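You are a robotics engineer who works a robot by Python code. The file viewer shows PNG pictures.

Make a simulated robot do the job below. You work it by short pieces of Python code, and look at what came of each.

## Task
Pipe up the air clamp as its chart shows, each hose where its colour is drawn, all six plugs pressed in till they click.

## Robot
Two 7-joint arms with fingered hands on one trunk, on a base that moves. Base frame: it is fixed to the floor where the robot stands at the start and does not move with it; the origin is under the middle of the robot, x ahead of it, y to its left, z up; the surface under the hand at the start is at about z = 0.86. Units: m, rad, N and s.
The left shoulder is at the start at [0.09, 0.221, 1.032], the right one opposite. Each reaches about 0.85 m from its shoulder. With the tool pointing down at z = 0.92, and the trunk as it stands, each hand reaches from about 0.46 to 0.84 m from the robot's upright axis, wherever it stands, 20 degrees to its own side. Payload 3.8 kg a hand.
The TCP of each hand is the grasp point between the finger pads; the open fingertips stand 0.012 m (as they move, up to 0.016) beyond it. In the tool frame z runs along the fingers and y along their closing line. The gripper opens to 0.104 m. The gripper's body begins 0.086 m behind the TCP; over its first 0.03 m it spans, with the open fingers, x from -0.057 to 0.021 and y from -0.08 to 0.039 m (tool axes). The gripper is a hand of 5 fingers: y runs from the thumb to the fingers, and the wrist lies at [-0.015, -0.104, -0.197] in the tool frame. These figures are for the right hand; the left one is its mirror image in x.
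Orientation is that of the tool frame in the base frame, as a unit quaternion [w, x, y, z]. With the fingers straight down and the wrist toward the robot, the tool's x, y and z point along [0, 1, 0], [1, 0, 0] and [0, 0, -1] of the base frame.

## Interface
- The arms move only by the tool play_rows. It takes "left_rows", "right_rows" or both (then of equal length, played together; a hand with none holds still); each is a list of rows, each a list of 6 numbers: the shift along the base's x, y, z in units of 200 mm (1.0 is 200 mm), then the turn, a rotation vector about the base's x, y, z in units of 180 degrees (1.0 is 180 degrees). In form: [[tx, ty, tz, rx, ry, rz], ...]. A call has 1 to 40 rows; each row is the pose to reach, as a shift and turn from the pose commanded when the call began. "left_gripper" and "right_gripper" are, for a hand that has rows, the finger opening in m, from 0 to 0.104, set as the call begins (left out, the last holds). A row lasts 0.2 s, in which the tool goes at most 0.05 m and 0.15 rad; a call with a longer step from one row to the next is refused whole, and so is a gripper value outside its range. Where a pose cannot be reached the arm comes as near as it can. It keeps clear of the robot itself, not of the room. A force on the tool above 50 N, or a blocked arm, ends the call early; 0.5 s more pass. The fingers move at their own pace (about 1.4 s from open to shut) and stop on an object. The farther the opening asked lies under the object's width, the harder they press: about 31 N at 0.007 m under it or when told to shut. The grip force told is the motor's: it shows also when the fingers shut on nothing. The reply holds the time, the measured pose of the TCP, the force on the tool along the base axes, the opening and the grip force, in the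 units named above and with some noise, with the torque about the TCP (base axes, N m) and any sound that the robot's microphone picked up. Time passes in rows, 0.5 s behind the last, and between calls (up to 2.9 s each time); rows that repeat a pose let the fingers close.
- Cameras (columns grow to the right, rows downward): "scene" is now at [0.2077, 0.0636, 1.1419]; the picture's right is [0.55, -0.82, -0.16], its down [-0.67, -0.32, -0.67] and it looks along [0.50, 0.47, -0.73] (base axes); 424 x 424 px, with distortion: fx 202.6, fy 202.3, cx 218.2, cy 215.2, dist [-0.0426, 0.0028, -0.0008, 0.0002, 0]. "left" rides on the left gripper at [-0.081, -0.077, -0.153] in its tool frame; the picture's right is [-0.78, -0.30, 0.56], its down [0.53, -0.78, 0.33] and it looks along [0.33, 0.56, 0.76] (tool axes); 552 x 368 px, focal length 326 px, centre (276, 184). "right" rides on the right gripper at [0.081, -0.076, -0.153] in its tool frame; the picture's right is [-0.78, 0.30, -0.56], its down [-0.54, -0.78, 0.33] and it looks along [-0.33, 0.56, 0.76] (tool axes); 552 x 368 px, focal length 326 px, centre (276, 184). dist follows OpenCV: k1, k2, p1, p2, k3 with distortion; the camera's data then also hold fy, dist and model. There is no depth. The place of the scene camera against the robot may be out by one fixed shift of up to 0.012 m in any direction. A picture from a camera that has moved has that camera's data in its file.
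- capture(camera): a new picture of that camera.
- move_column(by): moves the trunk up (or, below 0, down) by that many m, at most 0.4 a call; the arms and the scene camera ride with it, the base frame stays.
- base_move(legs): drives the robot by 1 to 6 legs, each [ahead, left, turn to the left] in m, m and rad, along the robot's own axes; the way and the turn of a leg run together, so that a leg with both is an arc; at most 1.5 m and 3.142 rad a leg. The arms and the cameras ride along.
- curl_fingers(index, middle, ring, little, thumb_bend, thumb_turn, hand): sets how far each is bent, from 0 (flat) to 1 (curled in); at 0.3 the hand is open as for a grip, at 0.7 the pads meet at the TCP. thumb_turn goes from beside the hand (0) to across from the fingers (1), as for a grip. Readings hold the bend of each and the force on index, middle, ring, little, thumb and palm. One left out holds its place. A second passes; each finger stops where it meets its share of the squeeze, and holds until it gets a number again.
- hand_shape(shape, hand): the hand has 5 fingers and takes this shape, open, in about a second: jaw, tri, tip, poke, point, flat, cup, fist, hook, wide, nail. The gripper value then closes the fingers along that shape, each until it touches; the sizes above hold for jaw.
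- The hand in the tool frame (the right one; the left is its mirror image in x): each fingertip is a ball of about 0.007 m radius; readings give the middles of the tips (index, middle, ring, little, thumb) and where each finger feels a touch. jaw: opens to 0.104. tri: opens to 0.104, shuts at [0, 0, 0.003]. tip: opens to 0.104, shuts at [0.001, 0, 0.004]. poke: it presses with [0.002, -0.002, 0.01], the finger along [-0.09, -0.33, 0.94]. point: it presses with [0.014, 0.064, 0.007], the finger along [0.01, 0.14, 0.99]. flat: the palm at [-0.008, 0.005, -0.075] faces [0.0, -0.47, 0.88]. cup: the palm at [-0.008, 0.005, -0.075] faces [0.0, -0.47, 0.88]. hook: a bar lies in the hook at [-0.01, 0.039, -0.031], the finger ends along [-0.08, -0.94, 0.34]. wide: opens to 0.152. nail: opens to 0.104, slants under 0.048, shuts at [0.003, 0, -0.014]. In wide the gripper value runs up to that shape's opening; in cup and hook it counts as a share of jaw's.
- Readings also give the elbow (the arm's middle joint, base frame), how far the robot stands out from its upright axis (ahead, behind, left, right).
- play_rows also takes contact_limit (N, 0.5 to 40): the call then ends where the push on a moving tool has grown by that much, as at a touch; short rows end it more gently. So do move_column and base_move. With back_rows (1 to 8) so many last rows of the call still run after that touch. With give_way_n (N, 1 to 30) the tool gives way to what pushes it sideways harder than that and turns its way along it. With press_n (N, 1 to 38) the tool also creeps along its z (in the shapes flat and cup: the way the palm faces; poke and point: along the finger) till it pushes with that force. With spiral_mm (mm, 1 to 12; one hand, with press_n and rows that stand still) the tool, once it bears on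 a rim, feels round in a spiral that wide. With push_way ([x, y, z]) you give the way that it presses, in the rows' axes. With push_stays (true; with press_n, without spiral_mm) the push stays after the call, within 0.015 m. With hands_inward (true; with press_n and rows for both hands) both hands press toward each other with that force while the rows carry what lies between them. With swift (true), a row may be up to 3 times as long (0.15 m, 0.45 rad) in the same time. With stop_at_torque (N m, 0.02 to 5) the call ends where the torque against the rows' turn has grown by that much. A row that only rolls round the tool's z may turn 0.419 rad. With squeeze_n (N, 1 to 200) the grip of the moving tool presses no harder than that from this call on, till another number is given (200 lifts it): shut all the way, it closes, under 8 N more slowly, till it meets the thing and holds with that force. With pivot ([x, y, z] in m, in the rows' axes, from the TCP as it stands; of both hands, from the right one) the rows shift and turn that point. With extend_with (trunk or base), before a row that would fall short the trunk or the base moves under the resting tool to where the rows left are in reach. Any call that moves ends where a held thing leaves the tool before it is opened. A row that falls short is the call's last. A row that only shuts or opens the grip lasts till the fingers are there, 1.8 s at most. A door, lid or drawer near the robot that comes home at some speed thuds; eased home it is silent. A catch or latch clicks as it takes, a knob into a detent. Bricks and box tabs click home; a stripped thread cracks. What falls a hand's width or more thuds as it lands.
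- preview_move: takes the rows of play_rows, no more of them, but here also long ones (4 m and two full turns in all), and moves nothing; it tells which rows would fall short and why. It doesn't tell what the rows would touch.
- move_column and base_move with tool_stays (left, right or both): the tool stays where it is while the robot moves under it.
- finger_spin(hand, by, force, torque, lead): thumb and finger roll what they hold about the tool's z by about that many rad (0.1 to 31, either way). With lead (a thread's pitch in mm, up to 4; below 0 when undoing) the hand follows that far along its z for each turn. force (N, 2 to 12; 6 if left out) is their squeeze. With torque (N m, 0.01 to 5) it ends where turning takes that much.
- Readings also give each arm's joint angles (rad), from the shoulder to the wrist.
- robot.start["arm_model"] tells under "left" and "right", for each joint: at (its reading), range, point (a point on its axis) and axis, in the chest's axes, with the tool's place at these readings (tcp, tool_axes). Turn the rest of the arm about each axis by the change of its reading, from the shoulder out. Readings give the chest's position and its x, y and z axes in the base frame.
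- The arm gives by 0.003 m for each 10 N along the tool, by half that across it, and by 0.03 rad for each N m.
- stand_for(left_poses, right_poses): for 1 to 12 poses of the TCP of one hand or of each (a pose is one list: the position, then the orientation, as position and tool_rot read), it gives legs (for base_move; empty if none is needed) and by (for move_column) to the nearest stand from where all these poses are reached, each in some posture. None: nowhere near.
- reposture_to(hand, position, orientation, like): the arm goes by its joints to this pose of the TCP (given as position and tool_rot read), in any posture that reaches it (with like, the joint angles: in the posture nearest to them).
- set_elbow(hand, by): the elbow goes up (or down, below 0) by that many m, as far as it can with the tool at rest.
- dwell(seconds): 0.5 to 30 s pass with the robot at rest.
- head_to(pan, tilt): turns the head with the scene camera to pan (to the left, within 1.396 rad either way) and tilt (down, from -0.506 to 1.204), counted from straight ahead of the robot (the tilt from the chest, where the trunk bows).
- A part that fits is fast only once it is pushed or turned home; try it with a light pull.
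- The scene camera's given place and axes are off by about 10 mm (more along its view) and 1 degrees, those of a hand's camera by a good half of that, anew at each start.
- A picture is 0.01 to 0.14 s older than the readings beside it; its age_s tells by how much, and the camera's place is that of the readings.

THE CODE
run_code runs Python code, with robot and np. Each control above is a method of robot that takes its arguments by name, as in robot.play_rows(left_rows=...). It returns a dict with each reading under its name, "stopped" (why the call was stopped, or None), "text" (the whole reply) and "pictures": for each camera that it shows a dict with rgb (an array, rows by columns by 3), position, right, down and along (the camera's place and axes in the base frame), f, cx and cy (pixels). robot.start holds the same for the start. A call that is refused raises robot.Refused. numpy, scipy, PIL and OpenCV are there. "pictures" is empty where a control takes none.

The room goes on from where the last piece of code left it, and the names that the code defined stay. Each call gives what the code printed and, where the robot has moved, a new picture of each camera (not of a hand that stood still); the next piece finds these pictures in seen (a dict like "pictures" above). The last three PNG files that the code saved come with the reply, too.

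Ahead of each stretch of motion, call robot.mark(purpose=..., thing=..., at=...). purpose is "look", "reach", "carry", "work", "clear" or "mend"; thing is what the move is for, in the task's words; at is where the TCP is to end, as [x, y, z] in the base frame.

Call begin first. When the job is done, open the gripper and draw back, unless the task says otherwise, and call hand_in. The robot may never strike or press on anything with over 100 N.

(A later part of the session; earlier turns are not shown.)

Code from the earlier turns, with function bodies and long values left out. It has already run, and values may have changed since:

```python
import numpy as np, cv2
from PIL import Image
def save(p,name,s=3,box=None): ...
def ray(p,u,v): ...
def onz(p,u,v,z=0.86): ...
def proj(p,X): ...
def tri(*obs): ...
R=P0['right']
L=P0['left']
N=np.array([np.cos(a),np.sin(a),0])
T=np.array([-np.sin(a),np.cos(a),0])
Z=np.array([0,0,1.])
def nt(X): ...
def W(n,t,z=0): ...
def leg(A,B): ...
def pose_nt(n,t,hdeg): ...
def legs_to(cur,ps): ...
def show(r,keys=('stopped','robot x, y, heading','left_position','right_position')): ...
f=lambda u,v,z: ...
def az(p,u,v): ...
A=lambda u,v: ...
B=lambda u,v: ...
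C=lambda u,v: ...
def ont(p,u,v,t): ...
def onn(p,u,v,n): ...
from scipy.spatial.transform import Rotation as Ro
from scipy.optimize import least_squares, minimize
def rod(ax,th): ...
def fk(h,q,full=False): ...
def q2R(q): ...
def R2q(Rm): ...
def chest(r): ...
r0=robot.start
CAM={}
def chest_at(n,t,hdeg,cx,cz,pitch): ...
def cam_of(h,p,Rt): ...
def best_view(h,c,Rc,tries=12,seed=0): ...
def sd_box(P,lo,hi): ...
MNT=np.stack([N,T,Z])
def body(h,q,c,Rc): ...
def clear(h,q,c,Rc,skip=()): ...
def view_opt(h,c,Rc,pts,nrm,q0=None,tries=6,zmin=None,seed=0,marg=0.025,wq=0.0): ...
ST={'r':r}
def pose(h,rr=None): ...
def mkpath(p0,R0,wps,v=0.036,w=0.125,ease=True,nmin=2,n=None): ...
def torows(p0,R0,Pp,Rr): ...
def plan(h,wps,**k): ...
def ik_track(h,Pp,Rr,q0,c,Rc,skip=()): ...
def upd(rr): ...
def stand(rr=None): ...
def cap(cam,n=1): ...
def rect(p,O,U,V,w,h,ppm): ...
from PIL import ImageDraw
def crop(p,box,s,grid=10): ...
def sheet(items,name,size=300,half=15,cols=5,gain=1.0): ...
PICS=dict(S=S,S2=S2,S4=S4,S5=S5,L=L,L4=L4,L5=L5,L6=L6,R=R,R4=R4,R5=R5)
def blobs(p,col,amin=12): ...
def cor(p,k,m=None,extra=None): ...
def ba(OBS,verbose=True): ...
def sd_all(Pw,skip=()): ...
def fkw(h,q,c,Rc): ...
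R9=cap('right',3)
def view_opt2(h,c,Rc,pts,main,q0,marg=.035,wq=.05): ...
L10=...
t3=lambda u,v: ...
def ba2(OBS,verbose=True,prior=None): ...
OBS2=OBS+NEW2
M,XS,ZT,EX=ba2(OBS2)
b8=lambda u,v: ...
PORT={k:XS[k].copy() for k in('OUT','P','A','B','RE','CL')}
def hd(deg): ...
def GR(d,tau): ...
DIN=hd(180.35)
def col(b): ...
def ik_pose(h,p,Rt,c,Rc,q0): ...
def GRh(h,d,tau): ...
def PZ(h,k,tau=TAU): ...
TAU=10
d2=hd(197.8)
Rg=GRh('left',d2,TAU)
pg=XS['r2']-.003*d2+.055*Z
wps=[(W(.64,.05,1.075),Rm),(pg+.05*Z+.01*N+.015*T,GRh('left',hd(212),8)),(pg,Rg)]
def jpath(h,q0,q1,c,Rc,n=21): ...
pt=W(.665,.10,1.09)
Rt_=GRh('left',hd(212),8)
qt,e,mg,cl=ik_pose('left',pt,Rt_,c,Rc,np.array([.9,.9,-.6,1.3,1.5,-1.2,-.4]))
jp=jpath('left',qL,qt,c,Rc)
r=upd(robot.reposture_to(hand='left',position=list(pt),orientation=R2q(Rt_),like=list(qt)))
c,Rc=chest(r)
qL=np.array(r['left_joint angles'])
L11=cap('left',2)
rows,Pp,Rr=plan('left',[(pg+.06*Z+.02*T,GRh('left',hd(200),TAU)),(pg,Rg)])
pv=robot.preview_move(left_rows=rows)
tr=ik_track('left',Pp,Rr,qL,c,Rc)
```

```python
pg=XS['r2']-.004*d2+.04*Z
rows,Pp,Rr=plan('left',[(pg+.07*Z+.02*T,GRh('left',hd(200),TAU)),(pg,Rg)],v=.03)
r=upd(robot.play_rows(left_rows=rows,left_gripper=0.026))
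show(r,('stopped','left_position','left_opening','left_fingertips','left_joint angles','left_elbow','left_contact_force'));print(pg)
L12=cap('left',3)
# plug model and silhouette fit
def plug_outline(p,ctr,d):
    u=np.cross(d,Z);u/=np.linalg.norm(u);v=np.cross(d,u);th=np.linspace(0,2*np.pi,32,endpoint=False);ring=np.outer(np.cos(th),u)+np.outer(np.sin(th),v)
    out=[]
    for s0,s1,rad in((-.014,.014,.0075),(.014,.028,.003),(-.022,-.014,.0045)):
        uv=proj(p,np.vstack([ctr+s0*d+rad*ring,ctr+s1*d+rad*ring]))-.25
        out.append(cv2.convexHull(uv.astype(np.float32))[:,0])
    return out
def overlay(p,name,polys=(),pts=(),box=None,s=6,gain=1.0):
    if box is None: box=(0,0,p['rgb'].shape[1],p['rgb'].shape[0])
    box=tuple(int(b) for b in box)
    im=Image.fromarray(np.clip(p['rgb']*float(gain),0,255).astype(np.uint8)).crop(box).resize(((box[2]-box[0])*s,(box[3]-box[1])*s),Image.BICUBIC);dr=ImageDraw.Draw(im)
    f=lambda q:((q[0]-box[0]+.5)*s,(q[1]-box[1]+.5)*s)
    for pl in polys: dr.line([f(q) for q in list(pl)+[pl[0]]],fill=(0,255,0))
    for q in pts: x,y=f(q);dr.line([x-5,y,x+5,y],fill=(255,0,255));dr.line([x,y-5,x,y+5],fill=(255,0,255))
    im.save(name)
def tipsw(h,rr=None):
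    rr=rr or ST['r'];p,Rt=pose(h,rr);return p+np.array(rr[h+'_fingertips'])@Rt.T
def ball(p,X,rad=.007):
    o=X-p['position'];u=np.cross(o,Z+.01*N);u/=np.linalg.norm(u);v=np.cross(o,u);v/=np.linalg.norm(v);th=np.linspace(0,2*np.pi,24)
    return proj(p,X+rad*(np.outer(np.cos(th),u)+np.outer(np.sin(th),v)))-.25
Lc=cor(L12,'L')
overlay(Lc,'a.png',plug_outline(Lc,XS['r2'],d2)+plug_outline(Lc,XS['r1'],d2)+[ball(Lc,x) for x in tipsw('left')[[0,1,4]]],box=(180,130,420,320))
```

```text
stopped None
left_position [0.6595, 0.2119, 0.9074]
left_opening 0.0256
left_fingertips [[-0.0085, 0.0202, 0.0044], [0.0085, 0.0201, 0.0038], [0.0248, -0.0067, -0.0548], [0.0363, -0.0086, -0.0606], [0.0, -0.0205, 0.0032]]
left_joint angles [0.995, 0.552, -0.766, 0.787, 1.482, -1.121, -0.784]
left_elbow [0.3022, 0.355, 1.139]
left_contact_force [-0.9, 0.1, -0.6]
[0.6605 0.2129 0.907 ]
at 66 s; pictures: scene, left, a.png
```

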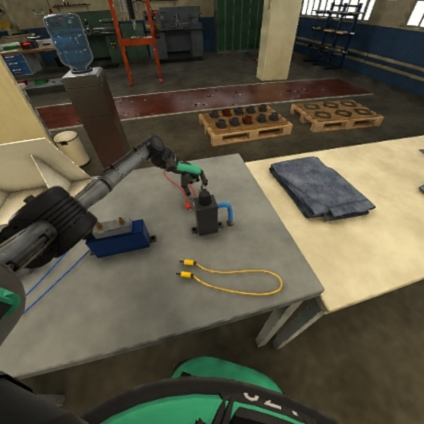

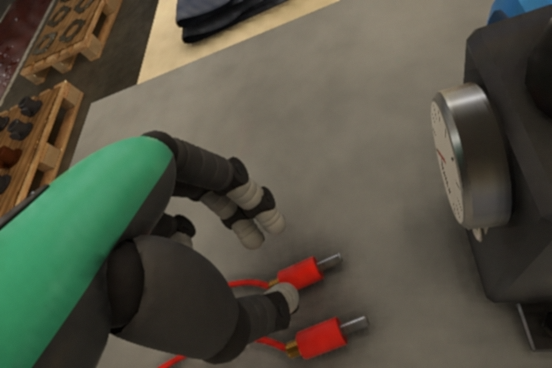

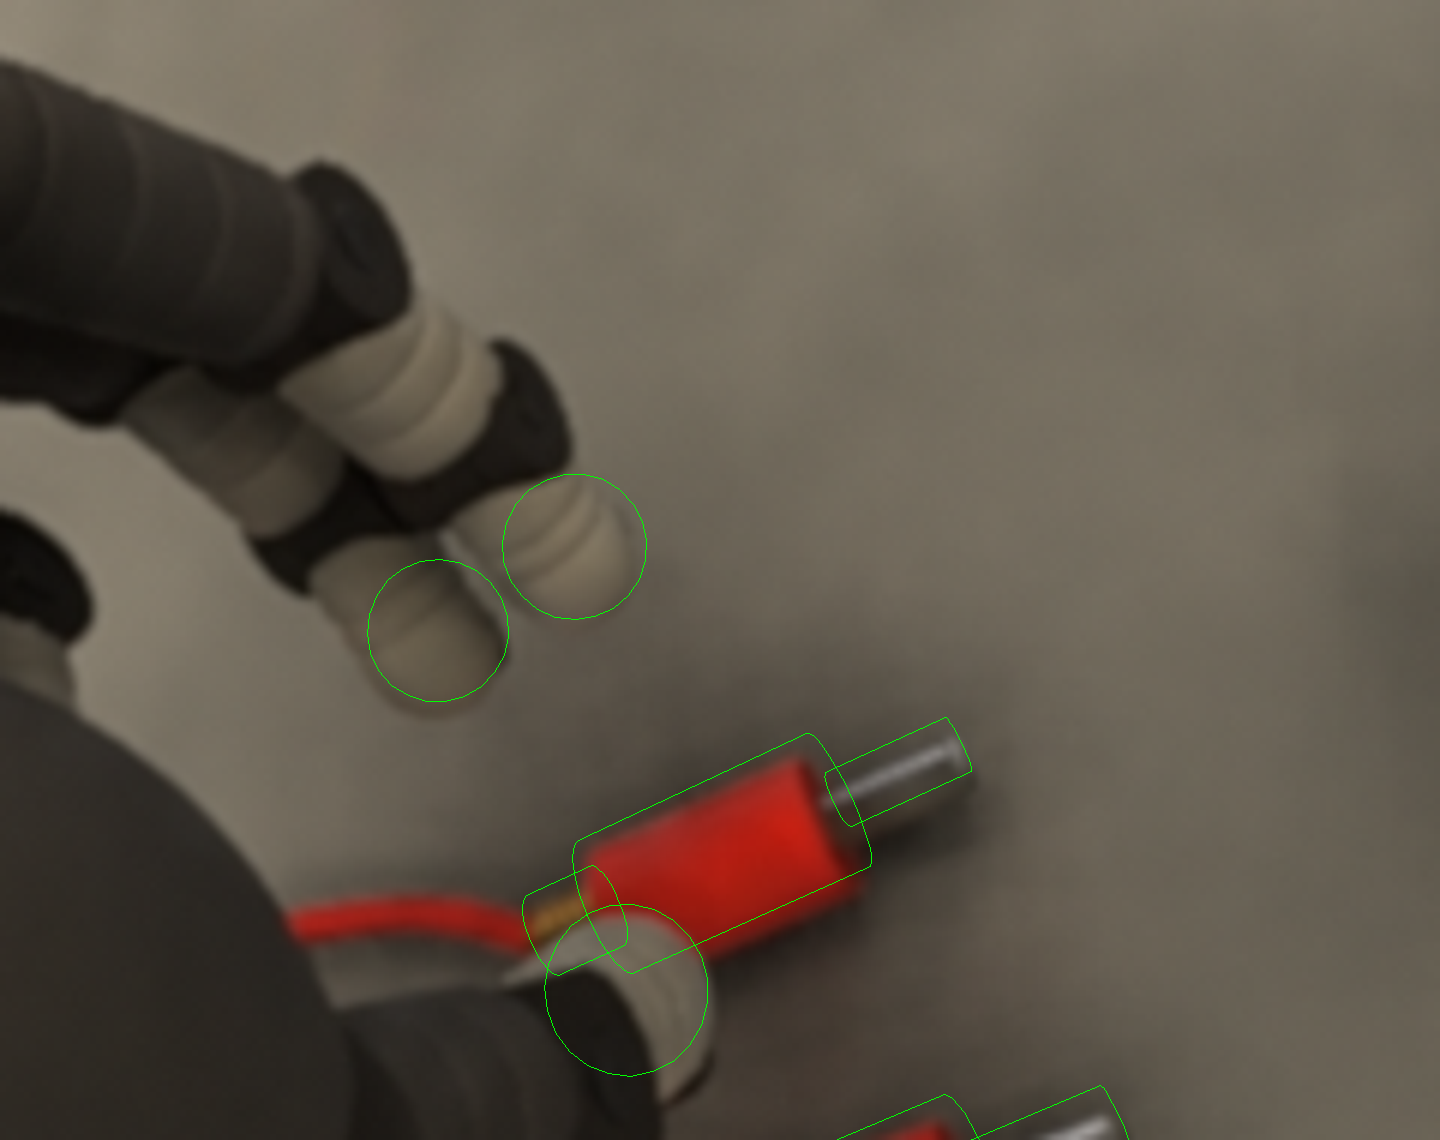

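```python
from scipy.ndimage import map_coordinates, gaussian_filter
def chroma(p,col):
    I=p['rgb'].astype(float);Rr_,G_,B_=I[...,0],I[...,1],I[...,2]
    return {'r':Rr_-G_,'y':(Rr_+G_)/2-B_,'b':B_-Rr_}[col]
def hullpts(p,ctr,d,L_=.014,rad=.0075):
    u=np.cross(d,Z);u/=np.linalg.norm(u);v=np.cross(d,u);th=np.linspace(0,2*np.pi,48,endpoint=False);ring=np.outer(np.cos(th),u)+np.outer(np.sin(th),v)
    uv=proj(p,np.vstack([ctr-L_*d+rad*ring,ctr+L_*d+rad*ring]))-.25
    h=cv2.convexHull(uv.astype(np.float32),returnPoints=False)[:,0];return uv[h]
def sdist(H,Q):
    E=np.roll(H,-1,0)-H;ln=np.linalg.norm(E,axis=1);ok=ln>1e-6;nr=np.stack([E[:,1],-E[:,0]],1)[ok]/ln[ok,None];Hh=H[ok]
    nr*=np.sign(np.sum(nr*(Hh-H.mean(0)),1))[:,None]
    return np.max(Q@nr.T-np.sum(nr*Hh,1),1)
def edgepts(p,col,H,rng=5,step=1.0):
    Cm=chroma(p,col);out=[];ctr=H.mean(0)
    inner=np.median(map_coordinates(Cm,((H-ctr)*.5+ctr).T[::-1],order=1))
    for A_,B_ in zip(H,np.roll(H,-1,0)):
        ln=np.linalg.norm(B_-A_)
        if ln<1e-6:continue
        nr=np.array([B_[1]-A_[1],A_[0]-B_[0]])/ln;nr*=np.sign(nr@(A_-ctr))
        for s in np.arange(ln/2%step,ln,step):
            q=A_+(B_-A_)*s/ln;ts=np.arange(-rng,rng+.01,.25);pr=map_coordinates(Cm,(q+np.outer(ts,nr)).T[::-1],order=1,mode='nearest')
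            g=-np.gradient(gaussian_filter(pr,1.5))*4;i=np.argmax(g)
            if g[i]>inner*.08 and 1<i<len(ts)-2:
                w=np.maximum(g-g[i]*.6,0)*(np.abs(ts-ts[i])<2);out.append(q+nr*(w@ts/w.sum()))
    return np.array(out)
def dirv(h,pitch=0): return hd(h)*np.cos(np.radians(pitch))+Z*np.sin(np.radians(pitch))
def fitplug(p,col,ctr,h,mode='table',excl=(),size=False,pitch=0,pri=None):
    x=np.r_[nt(ctr)*1000,h,pitch,14,7.5];free={'table':[0,1,3],'free':[0,1,2,3,4]}[mode]+([5,6] if size else [])
    def unp(y): xx=x.copy();xx[free]=y;return W(*(xx[:3]/1000)),dirv(xx[3],xx[4]),xx[5]/1000,xx[6]/1000
    y=x[free].copy()
    for rng in (6,4,2.5,2):
        Q=edgepts(p,col,hullpts(p,*unp(y)),rng)
        for e in excl: Q=Q[np.linalg.norm(Q-e[:2],axis=1)>e[2]]
        def f(y):
            u=unp(y);return np.r_[sdist(hullpts(p,*u),Q),pri(u[0],u[1]) if pri else []]
        s=least_squares(f,y,loss='cauchy',f_scale=.5,diff_step=None,x_scale=1.0,jac='3-point');y=s.x
    xx=x.copy();xx[free]=y
    return dict(ctr=W(*(xx[:3]/1000)),h=xx[3],pitch=xx[4],L=xx[5],rad=xx[6],Q=Q,rms=np.median(np.abs(s.fun[:len(Q)])),d=dirv(xx[3],xx[4]))
FIT={}
for k,p in dict(L10=L10,L11=L11,L12=L12,R=R,R9=R9,L=L).items():
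    pc=cor(p,k[0])
    for n in('r1','r2'):
        f=fitplug(pc,'r',XS[n],198,size=True,excl=[np.array([285,295,16])] if k=='L12' and n=='r2' else ());FIT[k,n]=(proj(pc,f['ctr'])[0]-.25)
        print(k,n,nt(f['ctr']),round(f['h'],1),round(f['L'],2),round(f['rad'],2),round(f['rms'],2),len(f['Q']))
```

```text
L10 r1 [ 0.6742 -0.0271  0.8671] 197.0 11.62 7.3 0.06 114
L10 r2 [ 0.6856 -0.0641  0.867 ] 197.2 11.65 7.32 0.05 118
L11 r1 [ 0.6749 -0.0253  0.8671] 196.1 12.58 6.99 0.1 90
L11 r2 [ 0.6863 -0.062   0.867 ] 196.5 12.57 6.89 0.09 88
L12 r1 [ 0.677  -0.0245  0.8671] 196.9 11.59 7.39 0.05 126
L12 r2 [ 0.6882 -0.0612  0.867 ] 197.5 11.62 7.4 0.06 91
R r1 [ 0.2143 -0.169   0.8671] 197.1 -493.01 6.8 0.84 1596
R r2 [ 0.6872 -0.0634  0.867 ] 197.1 9.85 7.01 0.1 74
R9 r1 [ 0.6783 -0.0258  0.8671] 197.6 11.1 7.0 0.11 70
R9 r2 [ 0.6897 -0.0624  0.867 ] 197.4 11.05 6.96 0.13 70
L r1 [ 0.6761 -0.025   0.8671] 197.5 11.82 6.75 0.09 82
L r2 [ 0.6877 -0.0618  0.867 ] 196.5 11.74 6.74 0.09 82
at 66 s; pictures: none, as the robot has not moved
```

```python
def hullpts(p,ctr,d,L_=.014,rad=.0075):
    o=p['position']-ctr;u=o-(o@d)*d;D=np.linalg.norm(u);u/=D;v=np.cross(d,u);tm=np.arccos(rad/D)
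    th=np.linspace(-tm,tm,13);ring=np.outer(np.cos(th),u)+np.outer(np.sin(th),v)
    H=proj(p,np.vstack([ctr-L_*d+rad*ring,(ctr+L_*d+rad*ring)[::-1]]))-.25
    if np.sum(H[:,0]*np.roll(H[:,1],-1)-H[:,1]*np.roll(H[:,0],-1))<0:H=H[::-1]
    return H
def sdist(H,Q):
    E=np.roll(H,-1,0)-H;l2=np.sum(E*E,1)+1e-12;D=Q[:,None]-H[None];t_=np.clip(np.sum(D*E,2)/l2,0,1);V=D-t_[...,None]*E;d2_=np.sum(V*V,2);i=d2_.argmin(1);j=np.arange(len(Q))
    return np.sqrt(d2_[j,i])*np.sign(V[j,i,0]*E[i,1]-V[j,i,1]*E[i,0])
def edgepts(p,col,H,rng=5,step=.8):
    Cm=chroma(p,col);out=[];ctr=H.mean(0)
    inner=np.median(map_coordinates(Cm,((H-ctr)*.5+ctr).T[::-1],order=1));E=np.roll(H,-1,0)-H;ln=np.linalg.norm(E,axis=1);cs=np.r_[0,np.cumsum(ln)]
    ts=np.arange(-rng,rng+.01,.25)
    for s in np.arange(0,cs[-1],step):
        i=min(np.searchsorted(cs,s,'right')-1,len(H)-1);q=H[i]+E[i]*(s-cs[i])/ln[i];nr=np.array([E[i,1],-E[i,0]])/ln[i]
        pr=map_coordinates(Cm,(q+np.outer(ts,nr)).T[::-1],order=1,mode='nearest')
        g=-np.gradient(gaussian_filter(pr,1.5))*4;k=np.argmax(g)
        if g[k]>inner*.08 and 1<k<len(ts)-2:
            w=np.maximum(g-g[k]*.6,0)*(np.abs(ts-ts[k])<2);out.append(q+nr*(w@ts/w.sum()))
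    return np.array(out)
FIT={}
PICS.update(L11=L11,L12=L12)
for n,h0,ks in [('r1',197,'L10 L11 L12 R R9 L R5'),('r2',197,'L10 L11 L12 R R9 L R5'),('y1',68,'L10 R5 R4'),('y2',68,'L10 R5 R4'),('b1',134,'L7 L8'),('b2',134,'L7 L8')]:
    for k in ks.split():
        pc=cor(PICS[k],k[0])
        f=fitplug(pc,n[0],XS[n],h0,size=True,excl=[np.array([285,295,16])] if k=='L12' and n=='r2' else ());FIT[k,n]=(proj(pc,f['ctr'])[0]-.25)
        print(k,n,nt(f['ctr']),round(f['h'],1),round(f['L'],2),round(f['rad'],2),round(f['rms'],2),len(f['Q']))
```

```text
L10 r1 [ 0.6758 -0.0266  0.8671] 196.9 13.32 7.29 0.05 146
L11 r1 [ 0.6744 -0.0255  0.8671] 196.6 13.23 7.03 0.05 83
L12 r1 [ 0.6758 -0.0249  0.8671] 196.9 12.93 7.38 0.05 182
R r1 [ 0.6729 -0.0278  0.8671] 196.9 12.98 7.08 0.06 73
R9 r1 [ 0.6764 -0.0264  0.8671] 197.1 13.19 7.02 0.07 59
L r1 [ 0.6746 -0.0255  0.8671] 197.4 13.55 6.8 0.06 76
R5 r1 [ 0.6737 -0.0269  0.8671] 197.2 12.92 6.67 0.05 41
L10 r2 [ 0.6871 -0.0636  0.867 ] 197.2 13.31 7.31 0.04 157
L11 r2 [ 0.6859 -0.0621  0.867 ] 196.9 13.24 6.92 0.04 79
code38:3: RuntimeWarning: invalid value encountered in arccos
  o=p['position']-ctr;u=o-(o@d)*d;D=np.linalg.norm(u);u/=D;v=np.cross(d,u);tm=np.arccos(rad/D)
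L12 r2 [ 0.687  -0.0615  0.867 ] 197.2 12.95 7.39 0.06 123
R r2 [ 0.6843 -0.0642  0.867 ] 197.0 12.91 7.07 0.07 67
R9 r2 [ 0.6878 -0.0629  0.867 ] 196.5 13.2 7.04 0.09 56
L r2 [ 0.6861 -0.0623  0.867 ] 196.6 13.45 6.81 0.04 77
R5 r2 [ 0.6851 -0.0637  0.867 ] 196.3 13.19 6.41 0.06 40
L10 y1 [0.4438 0.0077 0.8666] 68.5 13.42 6.61 0.07 74
R5 y1 [0.4445 0.0083 0.8666] 68.6 12.94 6.66 0.05 46
R4 y1 [0.4453 0.0092 0.8666] 68.9 13.21 6.8 0.08 40
L10 y2 [0.4081 0.0221 0.8666] 67.7 13.61 6.79 0.1 73
R5 y2 [0.4084 0.0229 0.8666] 69.1 13.24 6.78 0.08 50
R4 y2 [0.409  0.0237 0.8666] 68.9 13.28 6.75 0.1 42
L7 b1 [0.3917 0.5493 0.8666] 137.4 14.31 7.17 0.15 83
L8 b1 [0.3895 0.5501 0.8666] 137.9 14.22 7.19 0.15 82
L7 b2 [0.3663 0.5206 0.8668] 137.2 14.16 7.18 0.11 80
L8 b2 [0.3637 0.5213 0.8668] 139.1 14.14 7.22 0.11 80
at 66 s; pictures: none, as the robot has not moved
```

```python
OBS3=[o for o in OBS2 if (o[1],o[0]) not in FIT or o[0][0]=='b']+[(n,k,*uv) for (k,n),uv in FIT.items() if n[0]!='b']
M,XS,ZT_,EX=ba2(OBS3);MOUNT=M
print({k:(EX[k]*1000).round(1) for k in('L7','L9','L10','L11','L12')})
Lc=cor(L12,'L');f=fitplug(Lc,'r',XS['r2'],197,size=True,excl=[np.array([285,295,16])]);print(nt(f['ctr']),f['h'])
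overlay(Lc,'a.png',[hullpts(Lc,f['ctr'],f['d'],.013)]+[ball(Lc,x) for x in tipsw('left')[[0,1,4]]],pts=proj(Lc,[f['ctr']+s*f['d'] for s in(.013,.027,.028,.029,-.02,-.022)])-.25,box=(215,195,385,345),s=8,gain=1.4)
```

```text
table z 0.8589581361494714 0.001856011401167368 pp [-0.2338 -0.2527] rms 0.2294644839135024
S [-0.0089 -0.0022 -0.003   0.0049 -0.0102 -0.0069] [0.0016 0.0023 0.0015 0.0025 0.0022 0.002 ]
L [ 0.004  -0.0045  0.009   0.0072 -0.0043 -0.0074] [0.0014 0.001  0.0013 0.0023 0.0022 0.0018]
R [-0.0009  0.0005 -0.007   0.0016  0.0004 -0.0015] [0.0027 0.0025 0.0021 0.0033 0.0035 0.0028]
A [0.5868 0.1981 0.9039] [0.0009 0.0009 0.0021]
B [0.5868 0.2477 0.904 ] [0.001  0.0009 0.0021]
CL [0.5841 0.64   0.9042] [0.0013 0.001  0.0021]
OUT [ 0.5884 -0.0719  0.9039] [0.0009 0.0016 0.0022]
P [0.587  0.148  0.9038] [0.0009 0.0009 0.0021]
RE [0.5845 0.4957 0.9037] [0.001  0.0011 0.0021]
b1 [0.3891 0.5509 0.8665] [0.0012 0.0012 0.0019]
b2 [0.3623 0.5227 0.8667] [0.0012 0.0012 0.0019]
cBL [0.7656 0.7759 0.8619] [0.0012 0.0013 0.002 ]
cBR [0.7718 0.3549 0.8617] [0.0009 0.0011 0.0019]
cTL [0.8074 0.7764 1.1239] [0.0013 0.0014 0.002 ]
cTR [0.8131 0.3557 1.1241] [0.001  0.0011 0.0019]
r1 [ 0.6754 -0.026   0.8667] [0.0006 0.001  0.0019]
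r2 [ 0.6868 -0.0627  0.8666] [0.0007 0.0011 0.0019]
s1 [0.5585 0.2278 0.9829] [0.001  0.0009 0.0018]
s2 [0.5587 0.168  0.9829] [0.0009 0.0009 0.0018]
tFR [ 0.9866 -0.3278  0.8589] [0.0028 0.002  0.002 ]
tNR [ 0.2709 -0.3263  0.8589] [0.0019 0.0026 0.002 ]
y1 [0.4445 0.0088 0.8665] [0.001  0.0013 0.0019]
y2 [0.4084 0.0231 0.8664] [0.001  0.0012 0.0019]
('r1', 'S', 276.4, 152.5) [0.6756 1.2907]
{'L7': array([-0.1,  0.4,  0.4, -0.1,  0.5,  0.1]), 'L9': array([ 0.2, -0.1, -0.3,  0.2, -0.2,  0.6]), 'L10': array([-0.2,  0.2, -0.1,  0.8,  0.1, -0.4]), 'L11': array([ 0.2,  0.1,  0.1,  0.2, -0.5,  0.2]), 'L12': array([-0.1, -0.5,  0. , -0.6,  0.1, -0.2])}
[ 0.687  -0.0621  0.8666] 197.15119483637142
at 66 s; pictures: a.png
```

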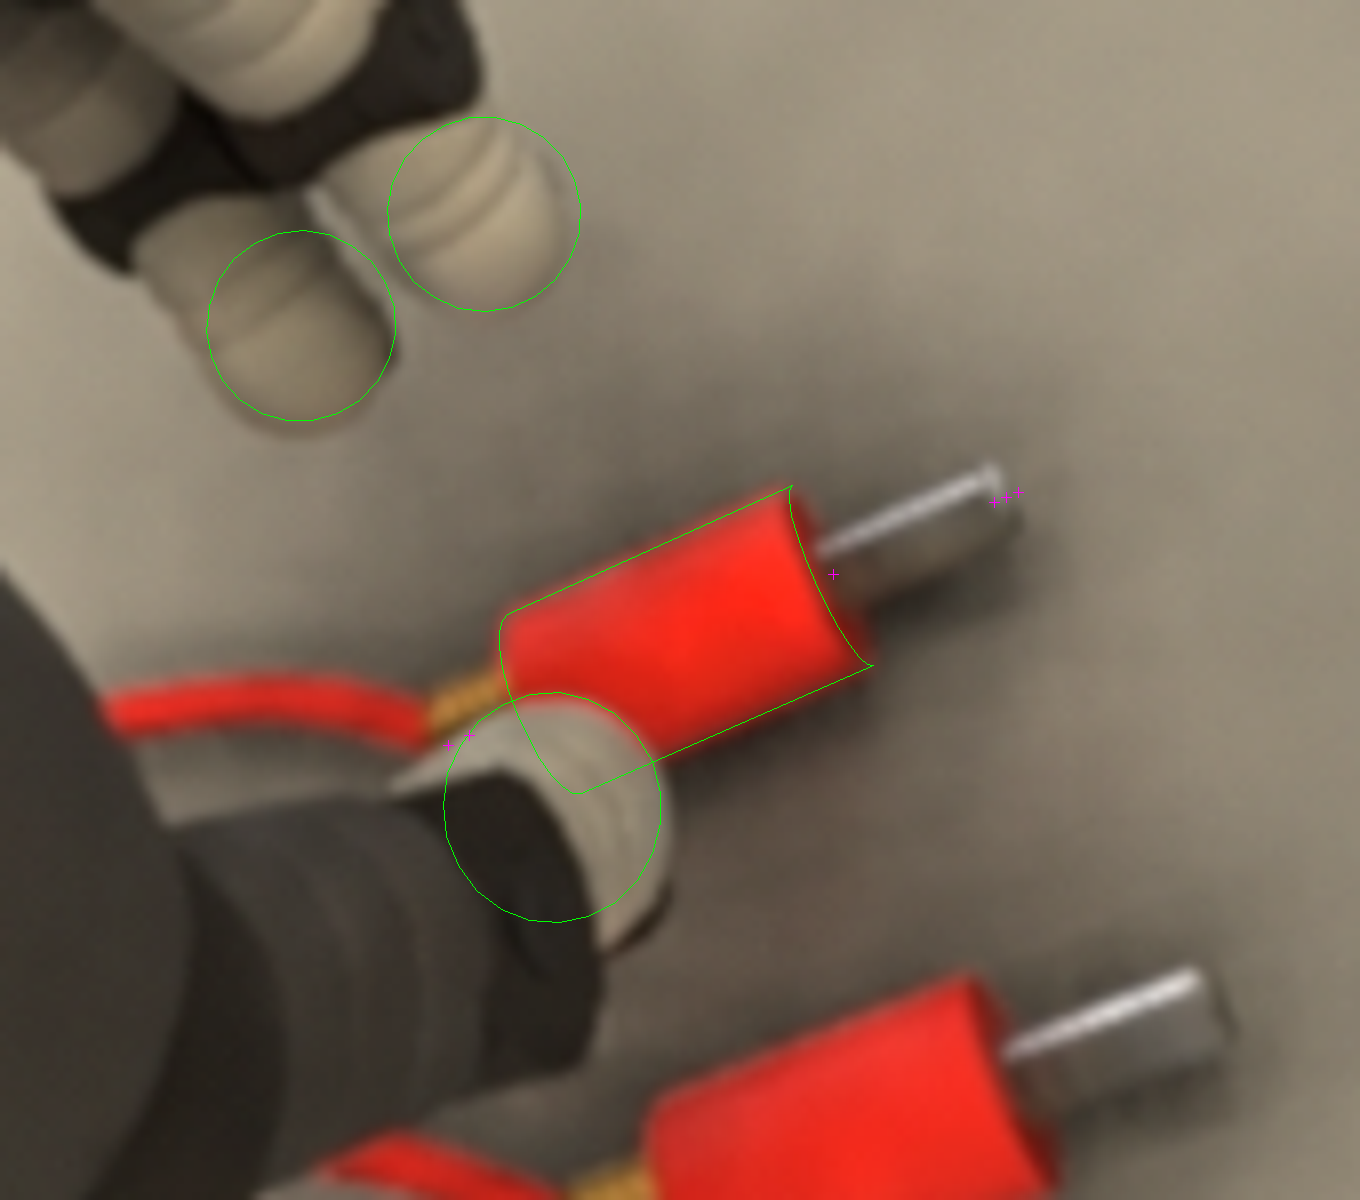

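```python
for k in PORT: PORT[k]=XS[k].copy();PORT[k][2]=.9042
ZT=.8595
def brief(r,h):
    print(r['stopped'],'| t',r['clock'],'| pos',nt(r[h+'_position']),'| F',(MNT@np.array(r[h+'_contact_force'])).round(1),'| open',r[h+'_opening'],'grip',r[h+'_grasp_force'],r[h+'_finger forces'])
    for k in r:
        if k not in r0 and k not in('pictures',): print('   ',k,r[k])
def grasp_tcp(h,ctr,d,tau=TAU,back=.0025):
    Rt=GRh(h,d,tau);p=ctr-back*d-Rt@np.array([0,0,.0037]);return p,Rt
pg,Rg=grasp_tcp('left',W(.6869,-.0624,.867),hd(197.1));
p0,R0=pose('left')
pg[2]=.878
Pp,Rr=mkpath(p0,R0,[(pg,Rg)],v=.015)
robot.mark(purpose="reach",thing="red hose plug",at=[pg[0],pg[1],.872])
r=upd(robot.play_rows(left_rows=torows(p0,R0,Pp,Rr)));brief(r,'left');print(nt(pg))
p0,R0=pose('left');dxy=pg-p0;dxy[2]=0
rows=[[*( (dxy*min(1,(i+1)/2)-Z*.001*(i+1))/.2),0,0,0] for i in range(9)]
r=upd(robot.play_rows(left_rows=rows,contact_limit=2.5));brief(r,'left')
print(tipsw('left')@MNT.T)
```

```text
None | t 67.4 | pos [ 0.693  -0.0605  0.8769] | F [ 0.8  0.  -0.7] | open 0.0257 grip 0.1 [0.0, 0.0, 0.1, 0.0, 0.1, 0.0]
    left joints allow a turn about the tool's z of [0.0, -2.094]
[ 0.6899 -0.0615  0.878 ]
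stopped in row 6 (left hand): the force on the tool changed by as much as was asked; the commanded pose now lies on the row's line, as far along as the tool got | t 69.1 | pos [ 0.6879 -0.0622  0.8745] | F [-0.6  0.3  2.2] | open 0.0257 grip 0.1 [0.0, 2.4, 0.0, 0.0, 0.1, 0.0]
    left_touch [None, [0.0132, 0.0184, 0.0124], None, None, None]
    left joints allow a turn about the tool's z of [0.0, -2.094]
    stopped in row 6 (left hand) the force on the tool changed by as much as was asked; the commanded pose now lies on the row's line, as far along as the tool got
[[ 0.6849 -0.0842  0.8716]
 [ 0.701  -0.0792  0.8693]
 [ 0.7184 -0.0462  0.9243]
 [ 0.7296 -0.0409  0.928 ]
 [ 0.6815 -0.0427  0.8714]]
at 69 s; pictures: scene, left
```

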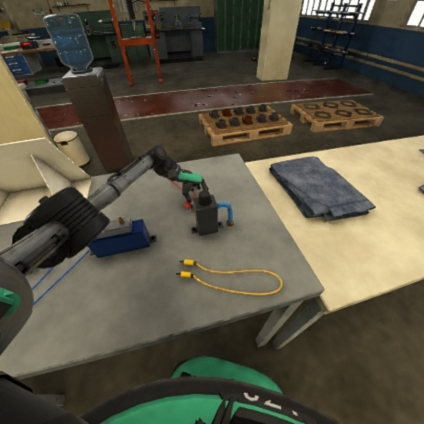

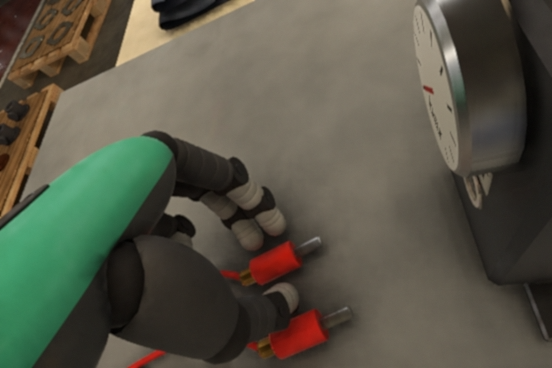

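```python
ZT=.860
def rd(): 
    return upd(robot.capture(camera='scene')) 
rr=robot.capture(camera='left');print(nt(rr['left_position']))
upd(rr)
TAU=8
pg,Rg=grasp_tcp('left',W(.6869,-.0622,.8675),hd(197.1),tau=8,back=.0038)
p0,R0=pose('left');pg[2]=.8738
rows=torows(p0,R0,np.array([pg,pg]),np.array([Rg,Rg]))
r=upd(robot.play_rows(left_rows=rows));brief(r,'left');print(nt(pg))
r=upd(robot.play_rows(left_rows=[[0]*6]*3,left_gripper=0.0,squeeze_n=25));brief(r,'left');print(r['left_fingertips'])
L13=cap('left',2);save(L13,'a.png',8,box=(200,170,370,360))
```

```text
Traceback (most recent call last):
  File "code41", line 5, in <module>
    rr=robot.capture(camera='left');print(nt(rr['left_position']))
                                             ~~^^^^^^^^^^^^^^^^^
KeyError: 'left_position'
at 69 s; pictures: none, as the robot has not moved
```

```python
print(rr.keys())
def toolpose_from_cam(h,p):
    Rk=np.stack([p['right'],p['down'],p['along']],1);U_,_,V_=np.linalg.svd(Rk);Rt=U_@V_@CAM[h][1].T
    return p['position']-Rt@CAM[h][0],Rt
print(nt(toolpose_from_cam('left',rr['pictures']['left'])[0]))
TAU=8
pg,Rg=grasp_tcp('left',W(.6869,-.0622,.8675),hd(197.1),tau=8,back=.0038)
p0,R0=pose('left');pg[2]=.8738
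rows=torows(p0,R0,np.array([pg,pg]),np.array([Rg,Rg]))
r=upd(robot.play_rows(left_rows=rows));brief(r,'left');print(nt(pg))
r=upd(robot.play_rows(left_rows=[[0]*6]*3,left_gripper=0.0,squeeze_n=25));brief(r,'left');print(r['left_fingertips'])
L13=cap('left',2);save(L13,'a.png',7,box=(200,170,370,360))
```

```text
dict_keys(['stopped', 'text', 'taken', 'pictures'])
[ 0.6882 -0.0628  0.8756]
None | t 69.9 | pos [ 0.6916 -0.0602  0.8741] | F [-0.5 -0.3  2.3] | open 0.0258 grip 0.0 [0.0, 1.9, 0.0, 0.0, 0.0, 0.1]
    left_touch [None, [0.0127, 0.0177, 0.0117], None, None, None]
    left joints allow a turn about the tool's z of [0.175, -2.094]
[ 0.691  -0.0609  0.8738]
None | t 71.8 | pos [ 0.6918 -0.0599  0.8739] | F [ 0.8 -0.9  1.6] | open 0.009 grip 16.9 [7.6, 9.6, 0.0, 0.0, 15.4, 0.0]
    left_mean force [0.16, -0.45, 1.7]
    left_touch [[-0.0079, 0.0067, 0.0052], [0.0068, 0.0078, 0.0046], None, None, [0.0002, -0.0067, 0.0041]]
    right_mean force [0.18, -0.23, 0.16]
    left joints allow a turn about the tool's z of [0.175, -2.094]
[[-0.0086, 0.0121, 0.0041], [0.0086, 0.0106, 0.003], [0.0251, -0.0072, -0.0644], [0.0359, -0.0073, -0.0681], [0.0003, -0.0111, 0.0038]]
at 72 s; pictures: scene, left, a.png
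```

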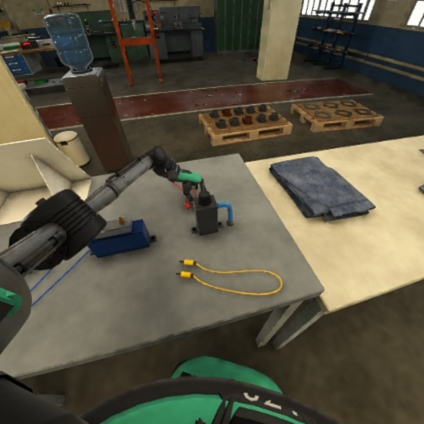

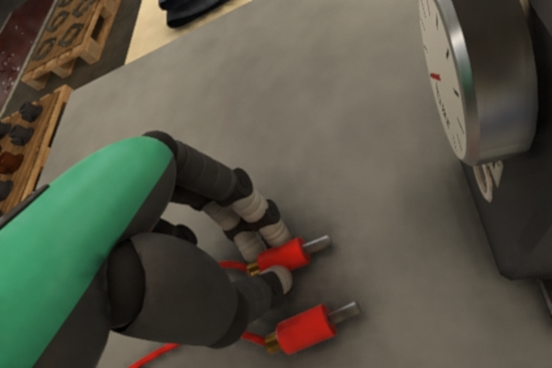

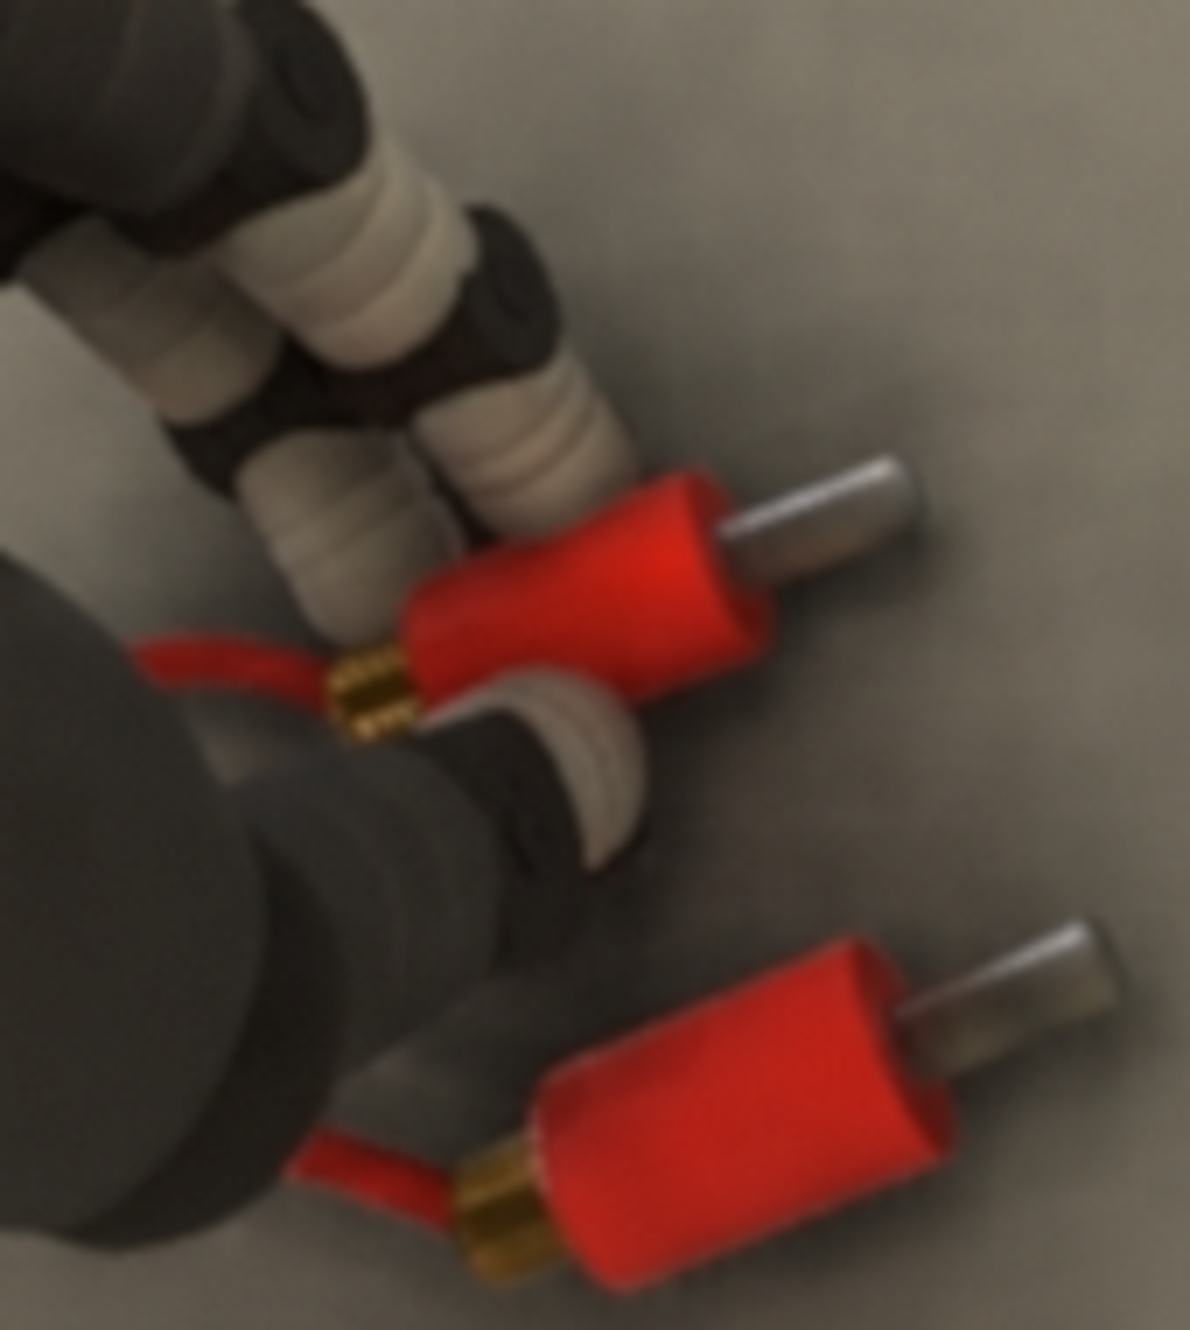

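```python
def hullpts(p,ctr,d,L_=.013,rad=.0075):
    o=p['position']-ctr;u=o-(o@d)*d;D=np.linalg.norm(u);u/=D;v=np.cross(d,u);tm=np.arccos(min(rad/D,.9))
    th=np.linspace(-tm,tm,13);ring=np.outer(np.cos(th),u)+np.outer(np.sin(th),v)
    H=proj(p,np.vstack([ctr-L_*d+rad*ring,(ctr+L_*d+rad*ring)[::-1]]))-.25
    if np.sum(H[:,0]*np.roll(H[:,1],-1)-H[:,1]*np.roll(H[:,0],-1))<0:H=H[::-1]
    return H
def fitplug(p,col,ctr,h,mode='table',excl=(),size=False,pitch=0,pri=None,rngs=(6,4,2.5,2)):
    x=np.r_[nt(ctr)*1000,h,pitch,13,7.4];free={'table':[0,1,3],'free':[0,1,2,3,4]}[mode]+([5,6] if size else [])
    def unp(y): xx=x.copy();xx[free]=y;return W(*(xx[:3]/1000)),dirv(xx[3],xx[4]),xx[5]/1000,xx[6]/1000
    y=x[free].copy()
    for rng in rngs:
        Q=edgepts(p,col,hullpts(p,*unp(y)),rng)
        for e in excl: Q=Q[np.linalg.norm(Q-e[:2],axis=1)>e[2]]
        def f(dy):
            u=unp(y+dy);return np.r_[sdist(hullpts(p,*u),Q),pri(u[0],u[1]) if pri else []]
        s=least_squares(f,np.zeros(len(y)),loss='soft_l1' if rng>3 else 'cauchy',f_scale=.5,jac='3-point');y=y+s.x
    xx=x.copy();xx[free]=y
    return dict(ctr=W(*(xx[:3]/1000)),h=xx[3],pitch=xx[4],L=xx[5],rad=xx[6],Q=Q,rms=np.median(np.abs(s.fun[:len(Q)])),d=dirv(xx[3],xx[4]))
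def toolcam(h,rgb):
    # the corrected hand camera placed in a frame in which the tool has the measured pose
    p0,R0=pose(h);o,Rk=cam_of(h,p0,R0);return cor(dict(rgb=rgb,position=o,right=Rk[:,0],down=Rk[:,1],along=Rk[:,2],f=325.8,cx=276.,cy=184.),h[0].upper())
CAM['left']=(np.array([-.081,-.077,-.153]),CAM['left'][1]);CAM['right']=(np.array([.081,-.076,-.153]),CAM['right'][1])
for k,rr_ in (('L13',r),):
    print(nt(toolpose_from_cam('left',L13)[0]),nt(r['left_position']))
Lc=cor(L13,'L');TH=[np.array([277,280,16.5]),np.array([263,283,14])]
f=fitplug(Lc,'r',W(.6869,-.0622,.8675),197,excl=TH);print(nt(f['ctr']),f['h'],f['rms'])
pT,RT=toolpose_from_cam('left',L13);print(RT.T@(f['ctr']-pT),RT.T@f['d'])
overlay(Lc,'a.png',[hullpts(Lc,f['ctr'],f['d'])],pts=np.vstack([proj(Lc,[f['ctr']+s*f['d'] for s in(.013,.027,-.022)])-.25]),box=(230,210,350,310),s=9,gain=1.4)
INH=(RT.T@(f['ctr']-pT),RT.T@f['d'])
def ins_pose(h,port,gap,inh,tau=None,din=None):
    # tool pose that puts the pin's tip 'gap' in front of the port with the plug along the port's axis
    din=DIN if din is None else din
    R1=GRh(h,din,TAU if tau is None else tau);dw=R1@inh[1];ax=np.cross(dw,din);R2=Ro.from_rotvec(ax/np.linalg.norm(ax)*np.arcsin(np.linalg.norm(ax))).as_matrix()@R1
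    return port-din*(gap+.027)-R2@inh[0],R2
pi_,Ri=ins_pose('left',PORT['OUT'],.015,INH);p0,R0=pose('left')
rows,Pp,Rr=plan('left',[(p0+.022*Z-.004*N,R0),(pi_,Ri)],v=.016,w=.07)
print(len(rows),robot.preview_move(left_rows=rows)['text'],nt(pi_))
```

```text
[ 0.6925 -0.0608  0.8721] [ 0.6918 -0.0599  0.8739]
[ 0.6856 -0.061   0.8675] 192.97227936178766 0.2734740665842801
[-0.0059 -0.0019  0.0055] [-0.9868 -0.0732  0.1448]
7 every row is in reach
left fingertips at the last pose, as now bent (base frame): [[0.611, 0.166, 0.906], [0.627, 0.174, 0.904], [0.641, 0.201, 0.968], [0.651, 0.207, 0.971], [0.608, 0.189, 0.905]] [ 0.6372 -0.073   0.9088]
at 72 s; pictures: scene, a.png
```

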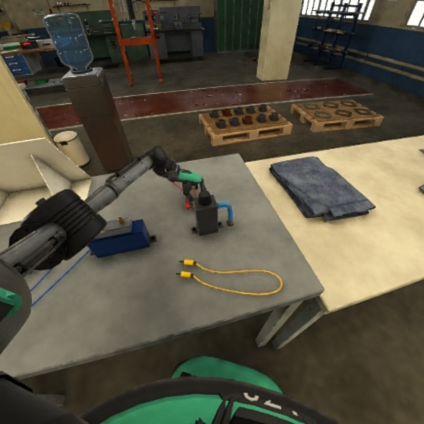

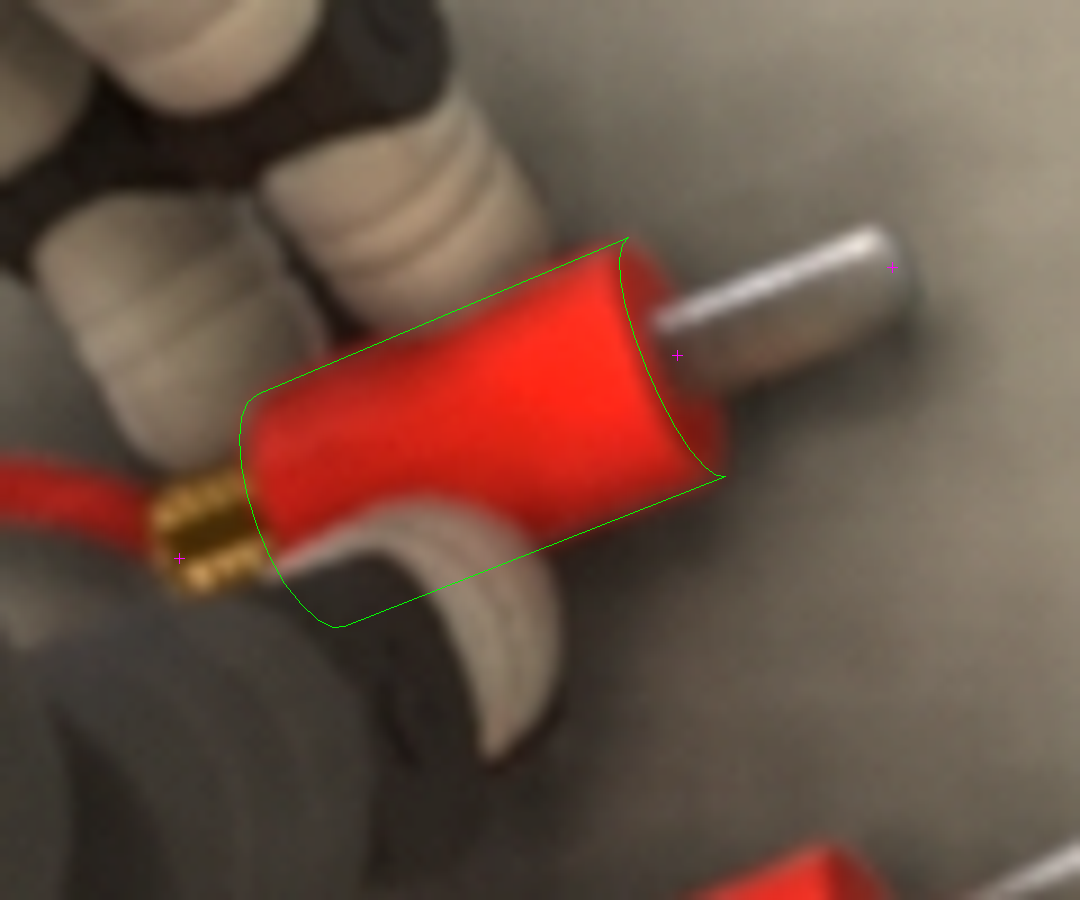

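```python
print(r['pictures'].keys())
if 'left' in r['pictures']:
    pT,RT=pose('left');print(RT.T@(r['pictures']['left']['position']-pT))
robot.mark(purpose="carry",thing="red hose plug to regulator OUT",at=list(pi_))
r=upd(robot.play_rows(left_rows=rows));brief(r,'left');print(r['left_fingertips'])
if 'left' in r['pictures']:
    pT,RT=pose('left');print(RT.T@(r['pictures']['left']['position']-pT))
for i in range(3):
    pp=robot.capture(camera='left')['pictures']['left'];print(nt(toolpose_from_cam('left',pp)[0]),Ro.from_matrix(toolpose_from_cam('left',pp)[1]@Ri.T).as_rotvec())
L14=cap('left',3);Lc=cor(L14,'L');pT,RT=toolpose_from_cam('left',L14)
cw,dw=pT+RT@INH[0],RT@INH[1]
def circ(p,X,rad,nr=None):
    nr=DIN if nr is None else nr;u=np.cross(nr,Z);u/=np.linalg.norm(u);v=np.cross(nr,u);th=np.linspace(0,2*np.pi,30);return proj(p,X+rad*(np.outer(np.cos(th),u)+np.outer(np.sin(th),v)))-.25
overlay(Lc,'a.png',[hullpts(Lc,cw,dw),circ(Lc,PORT['OUT'],.011),circ(Lc,cw+.027*dw,.0033,dw),circ(Lc,cw+.013*dw,.0075,dw)],box=(220,170,400,320),s=8,gain=1.5)
```

```text
dict_keys([])
stopped in row 5 (left hand): the held thing left the tool; the commanded pose is now the measured one | t 73.1 | pos [ 0.6824 -0.0625  0.8974] | F [-0.1  0.5  1.1] | open 0.0 grip 16.2 [0.0, 0.0, 0.0, 0.0, 0.0, 0.0]
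    left joints allow a turn about the tool's z of [0.175, -2.269]
    stopped in row 5 (left hand) the held thing left the tool; the commanded pose is now the measured one
[[-0.0085, 0.0049, 0.0043], [0.0089, 0.0046, 0.0034], [0.025, -0.0067, -0.0562], [0.0363, -0.0084, -0.0622], [0.0002, -0.0055, 0.0027]]
[ 0.6838 -0.0626  0.8975] [ 0.0009 -0.0028  0.1855]
[ 0.6838 -0.0626  0.8975] [ 0.0009 -0.0028  0.1855]
[ 0.6838 -0.0626  0.8975] [ 0.0009 -0.0028  0.1855]
at 73 s; pictures: scene, left, a.png
```

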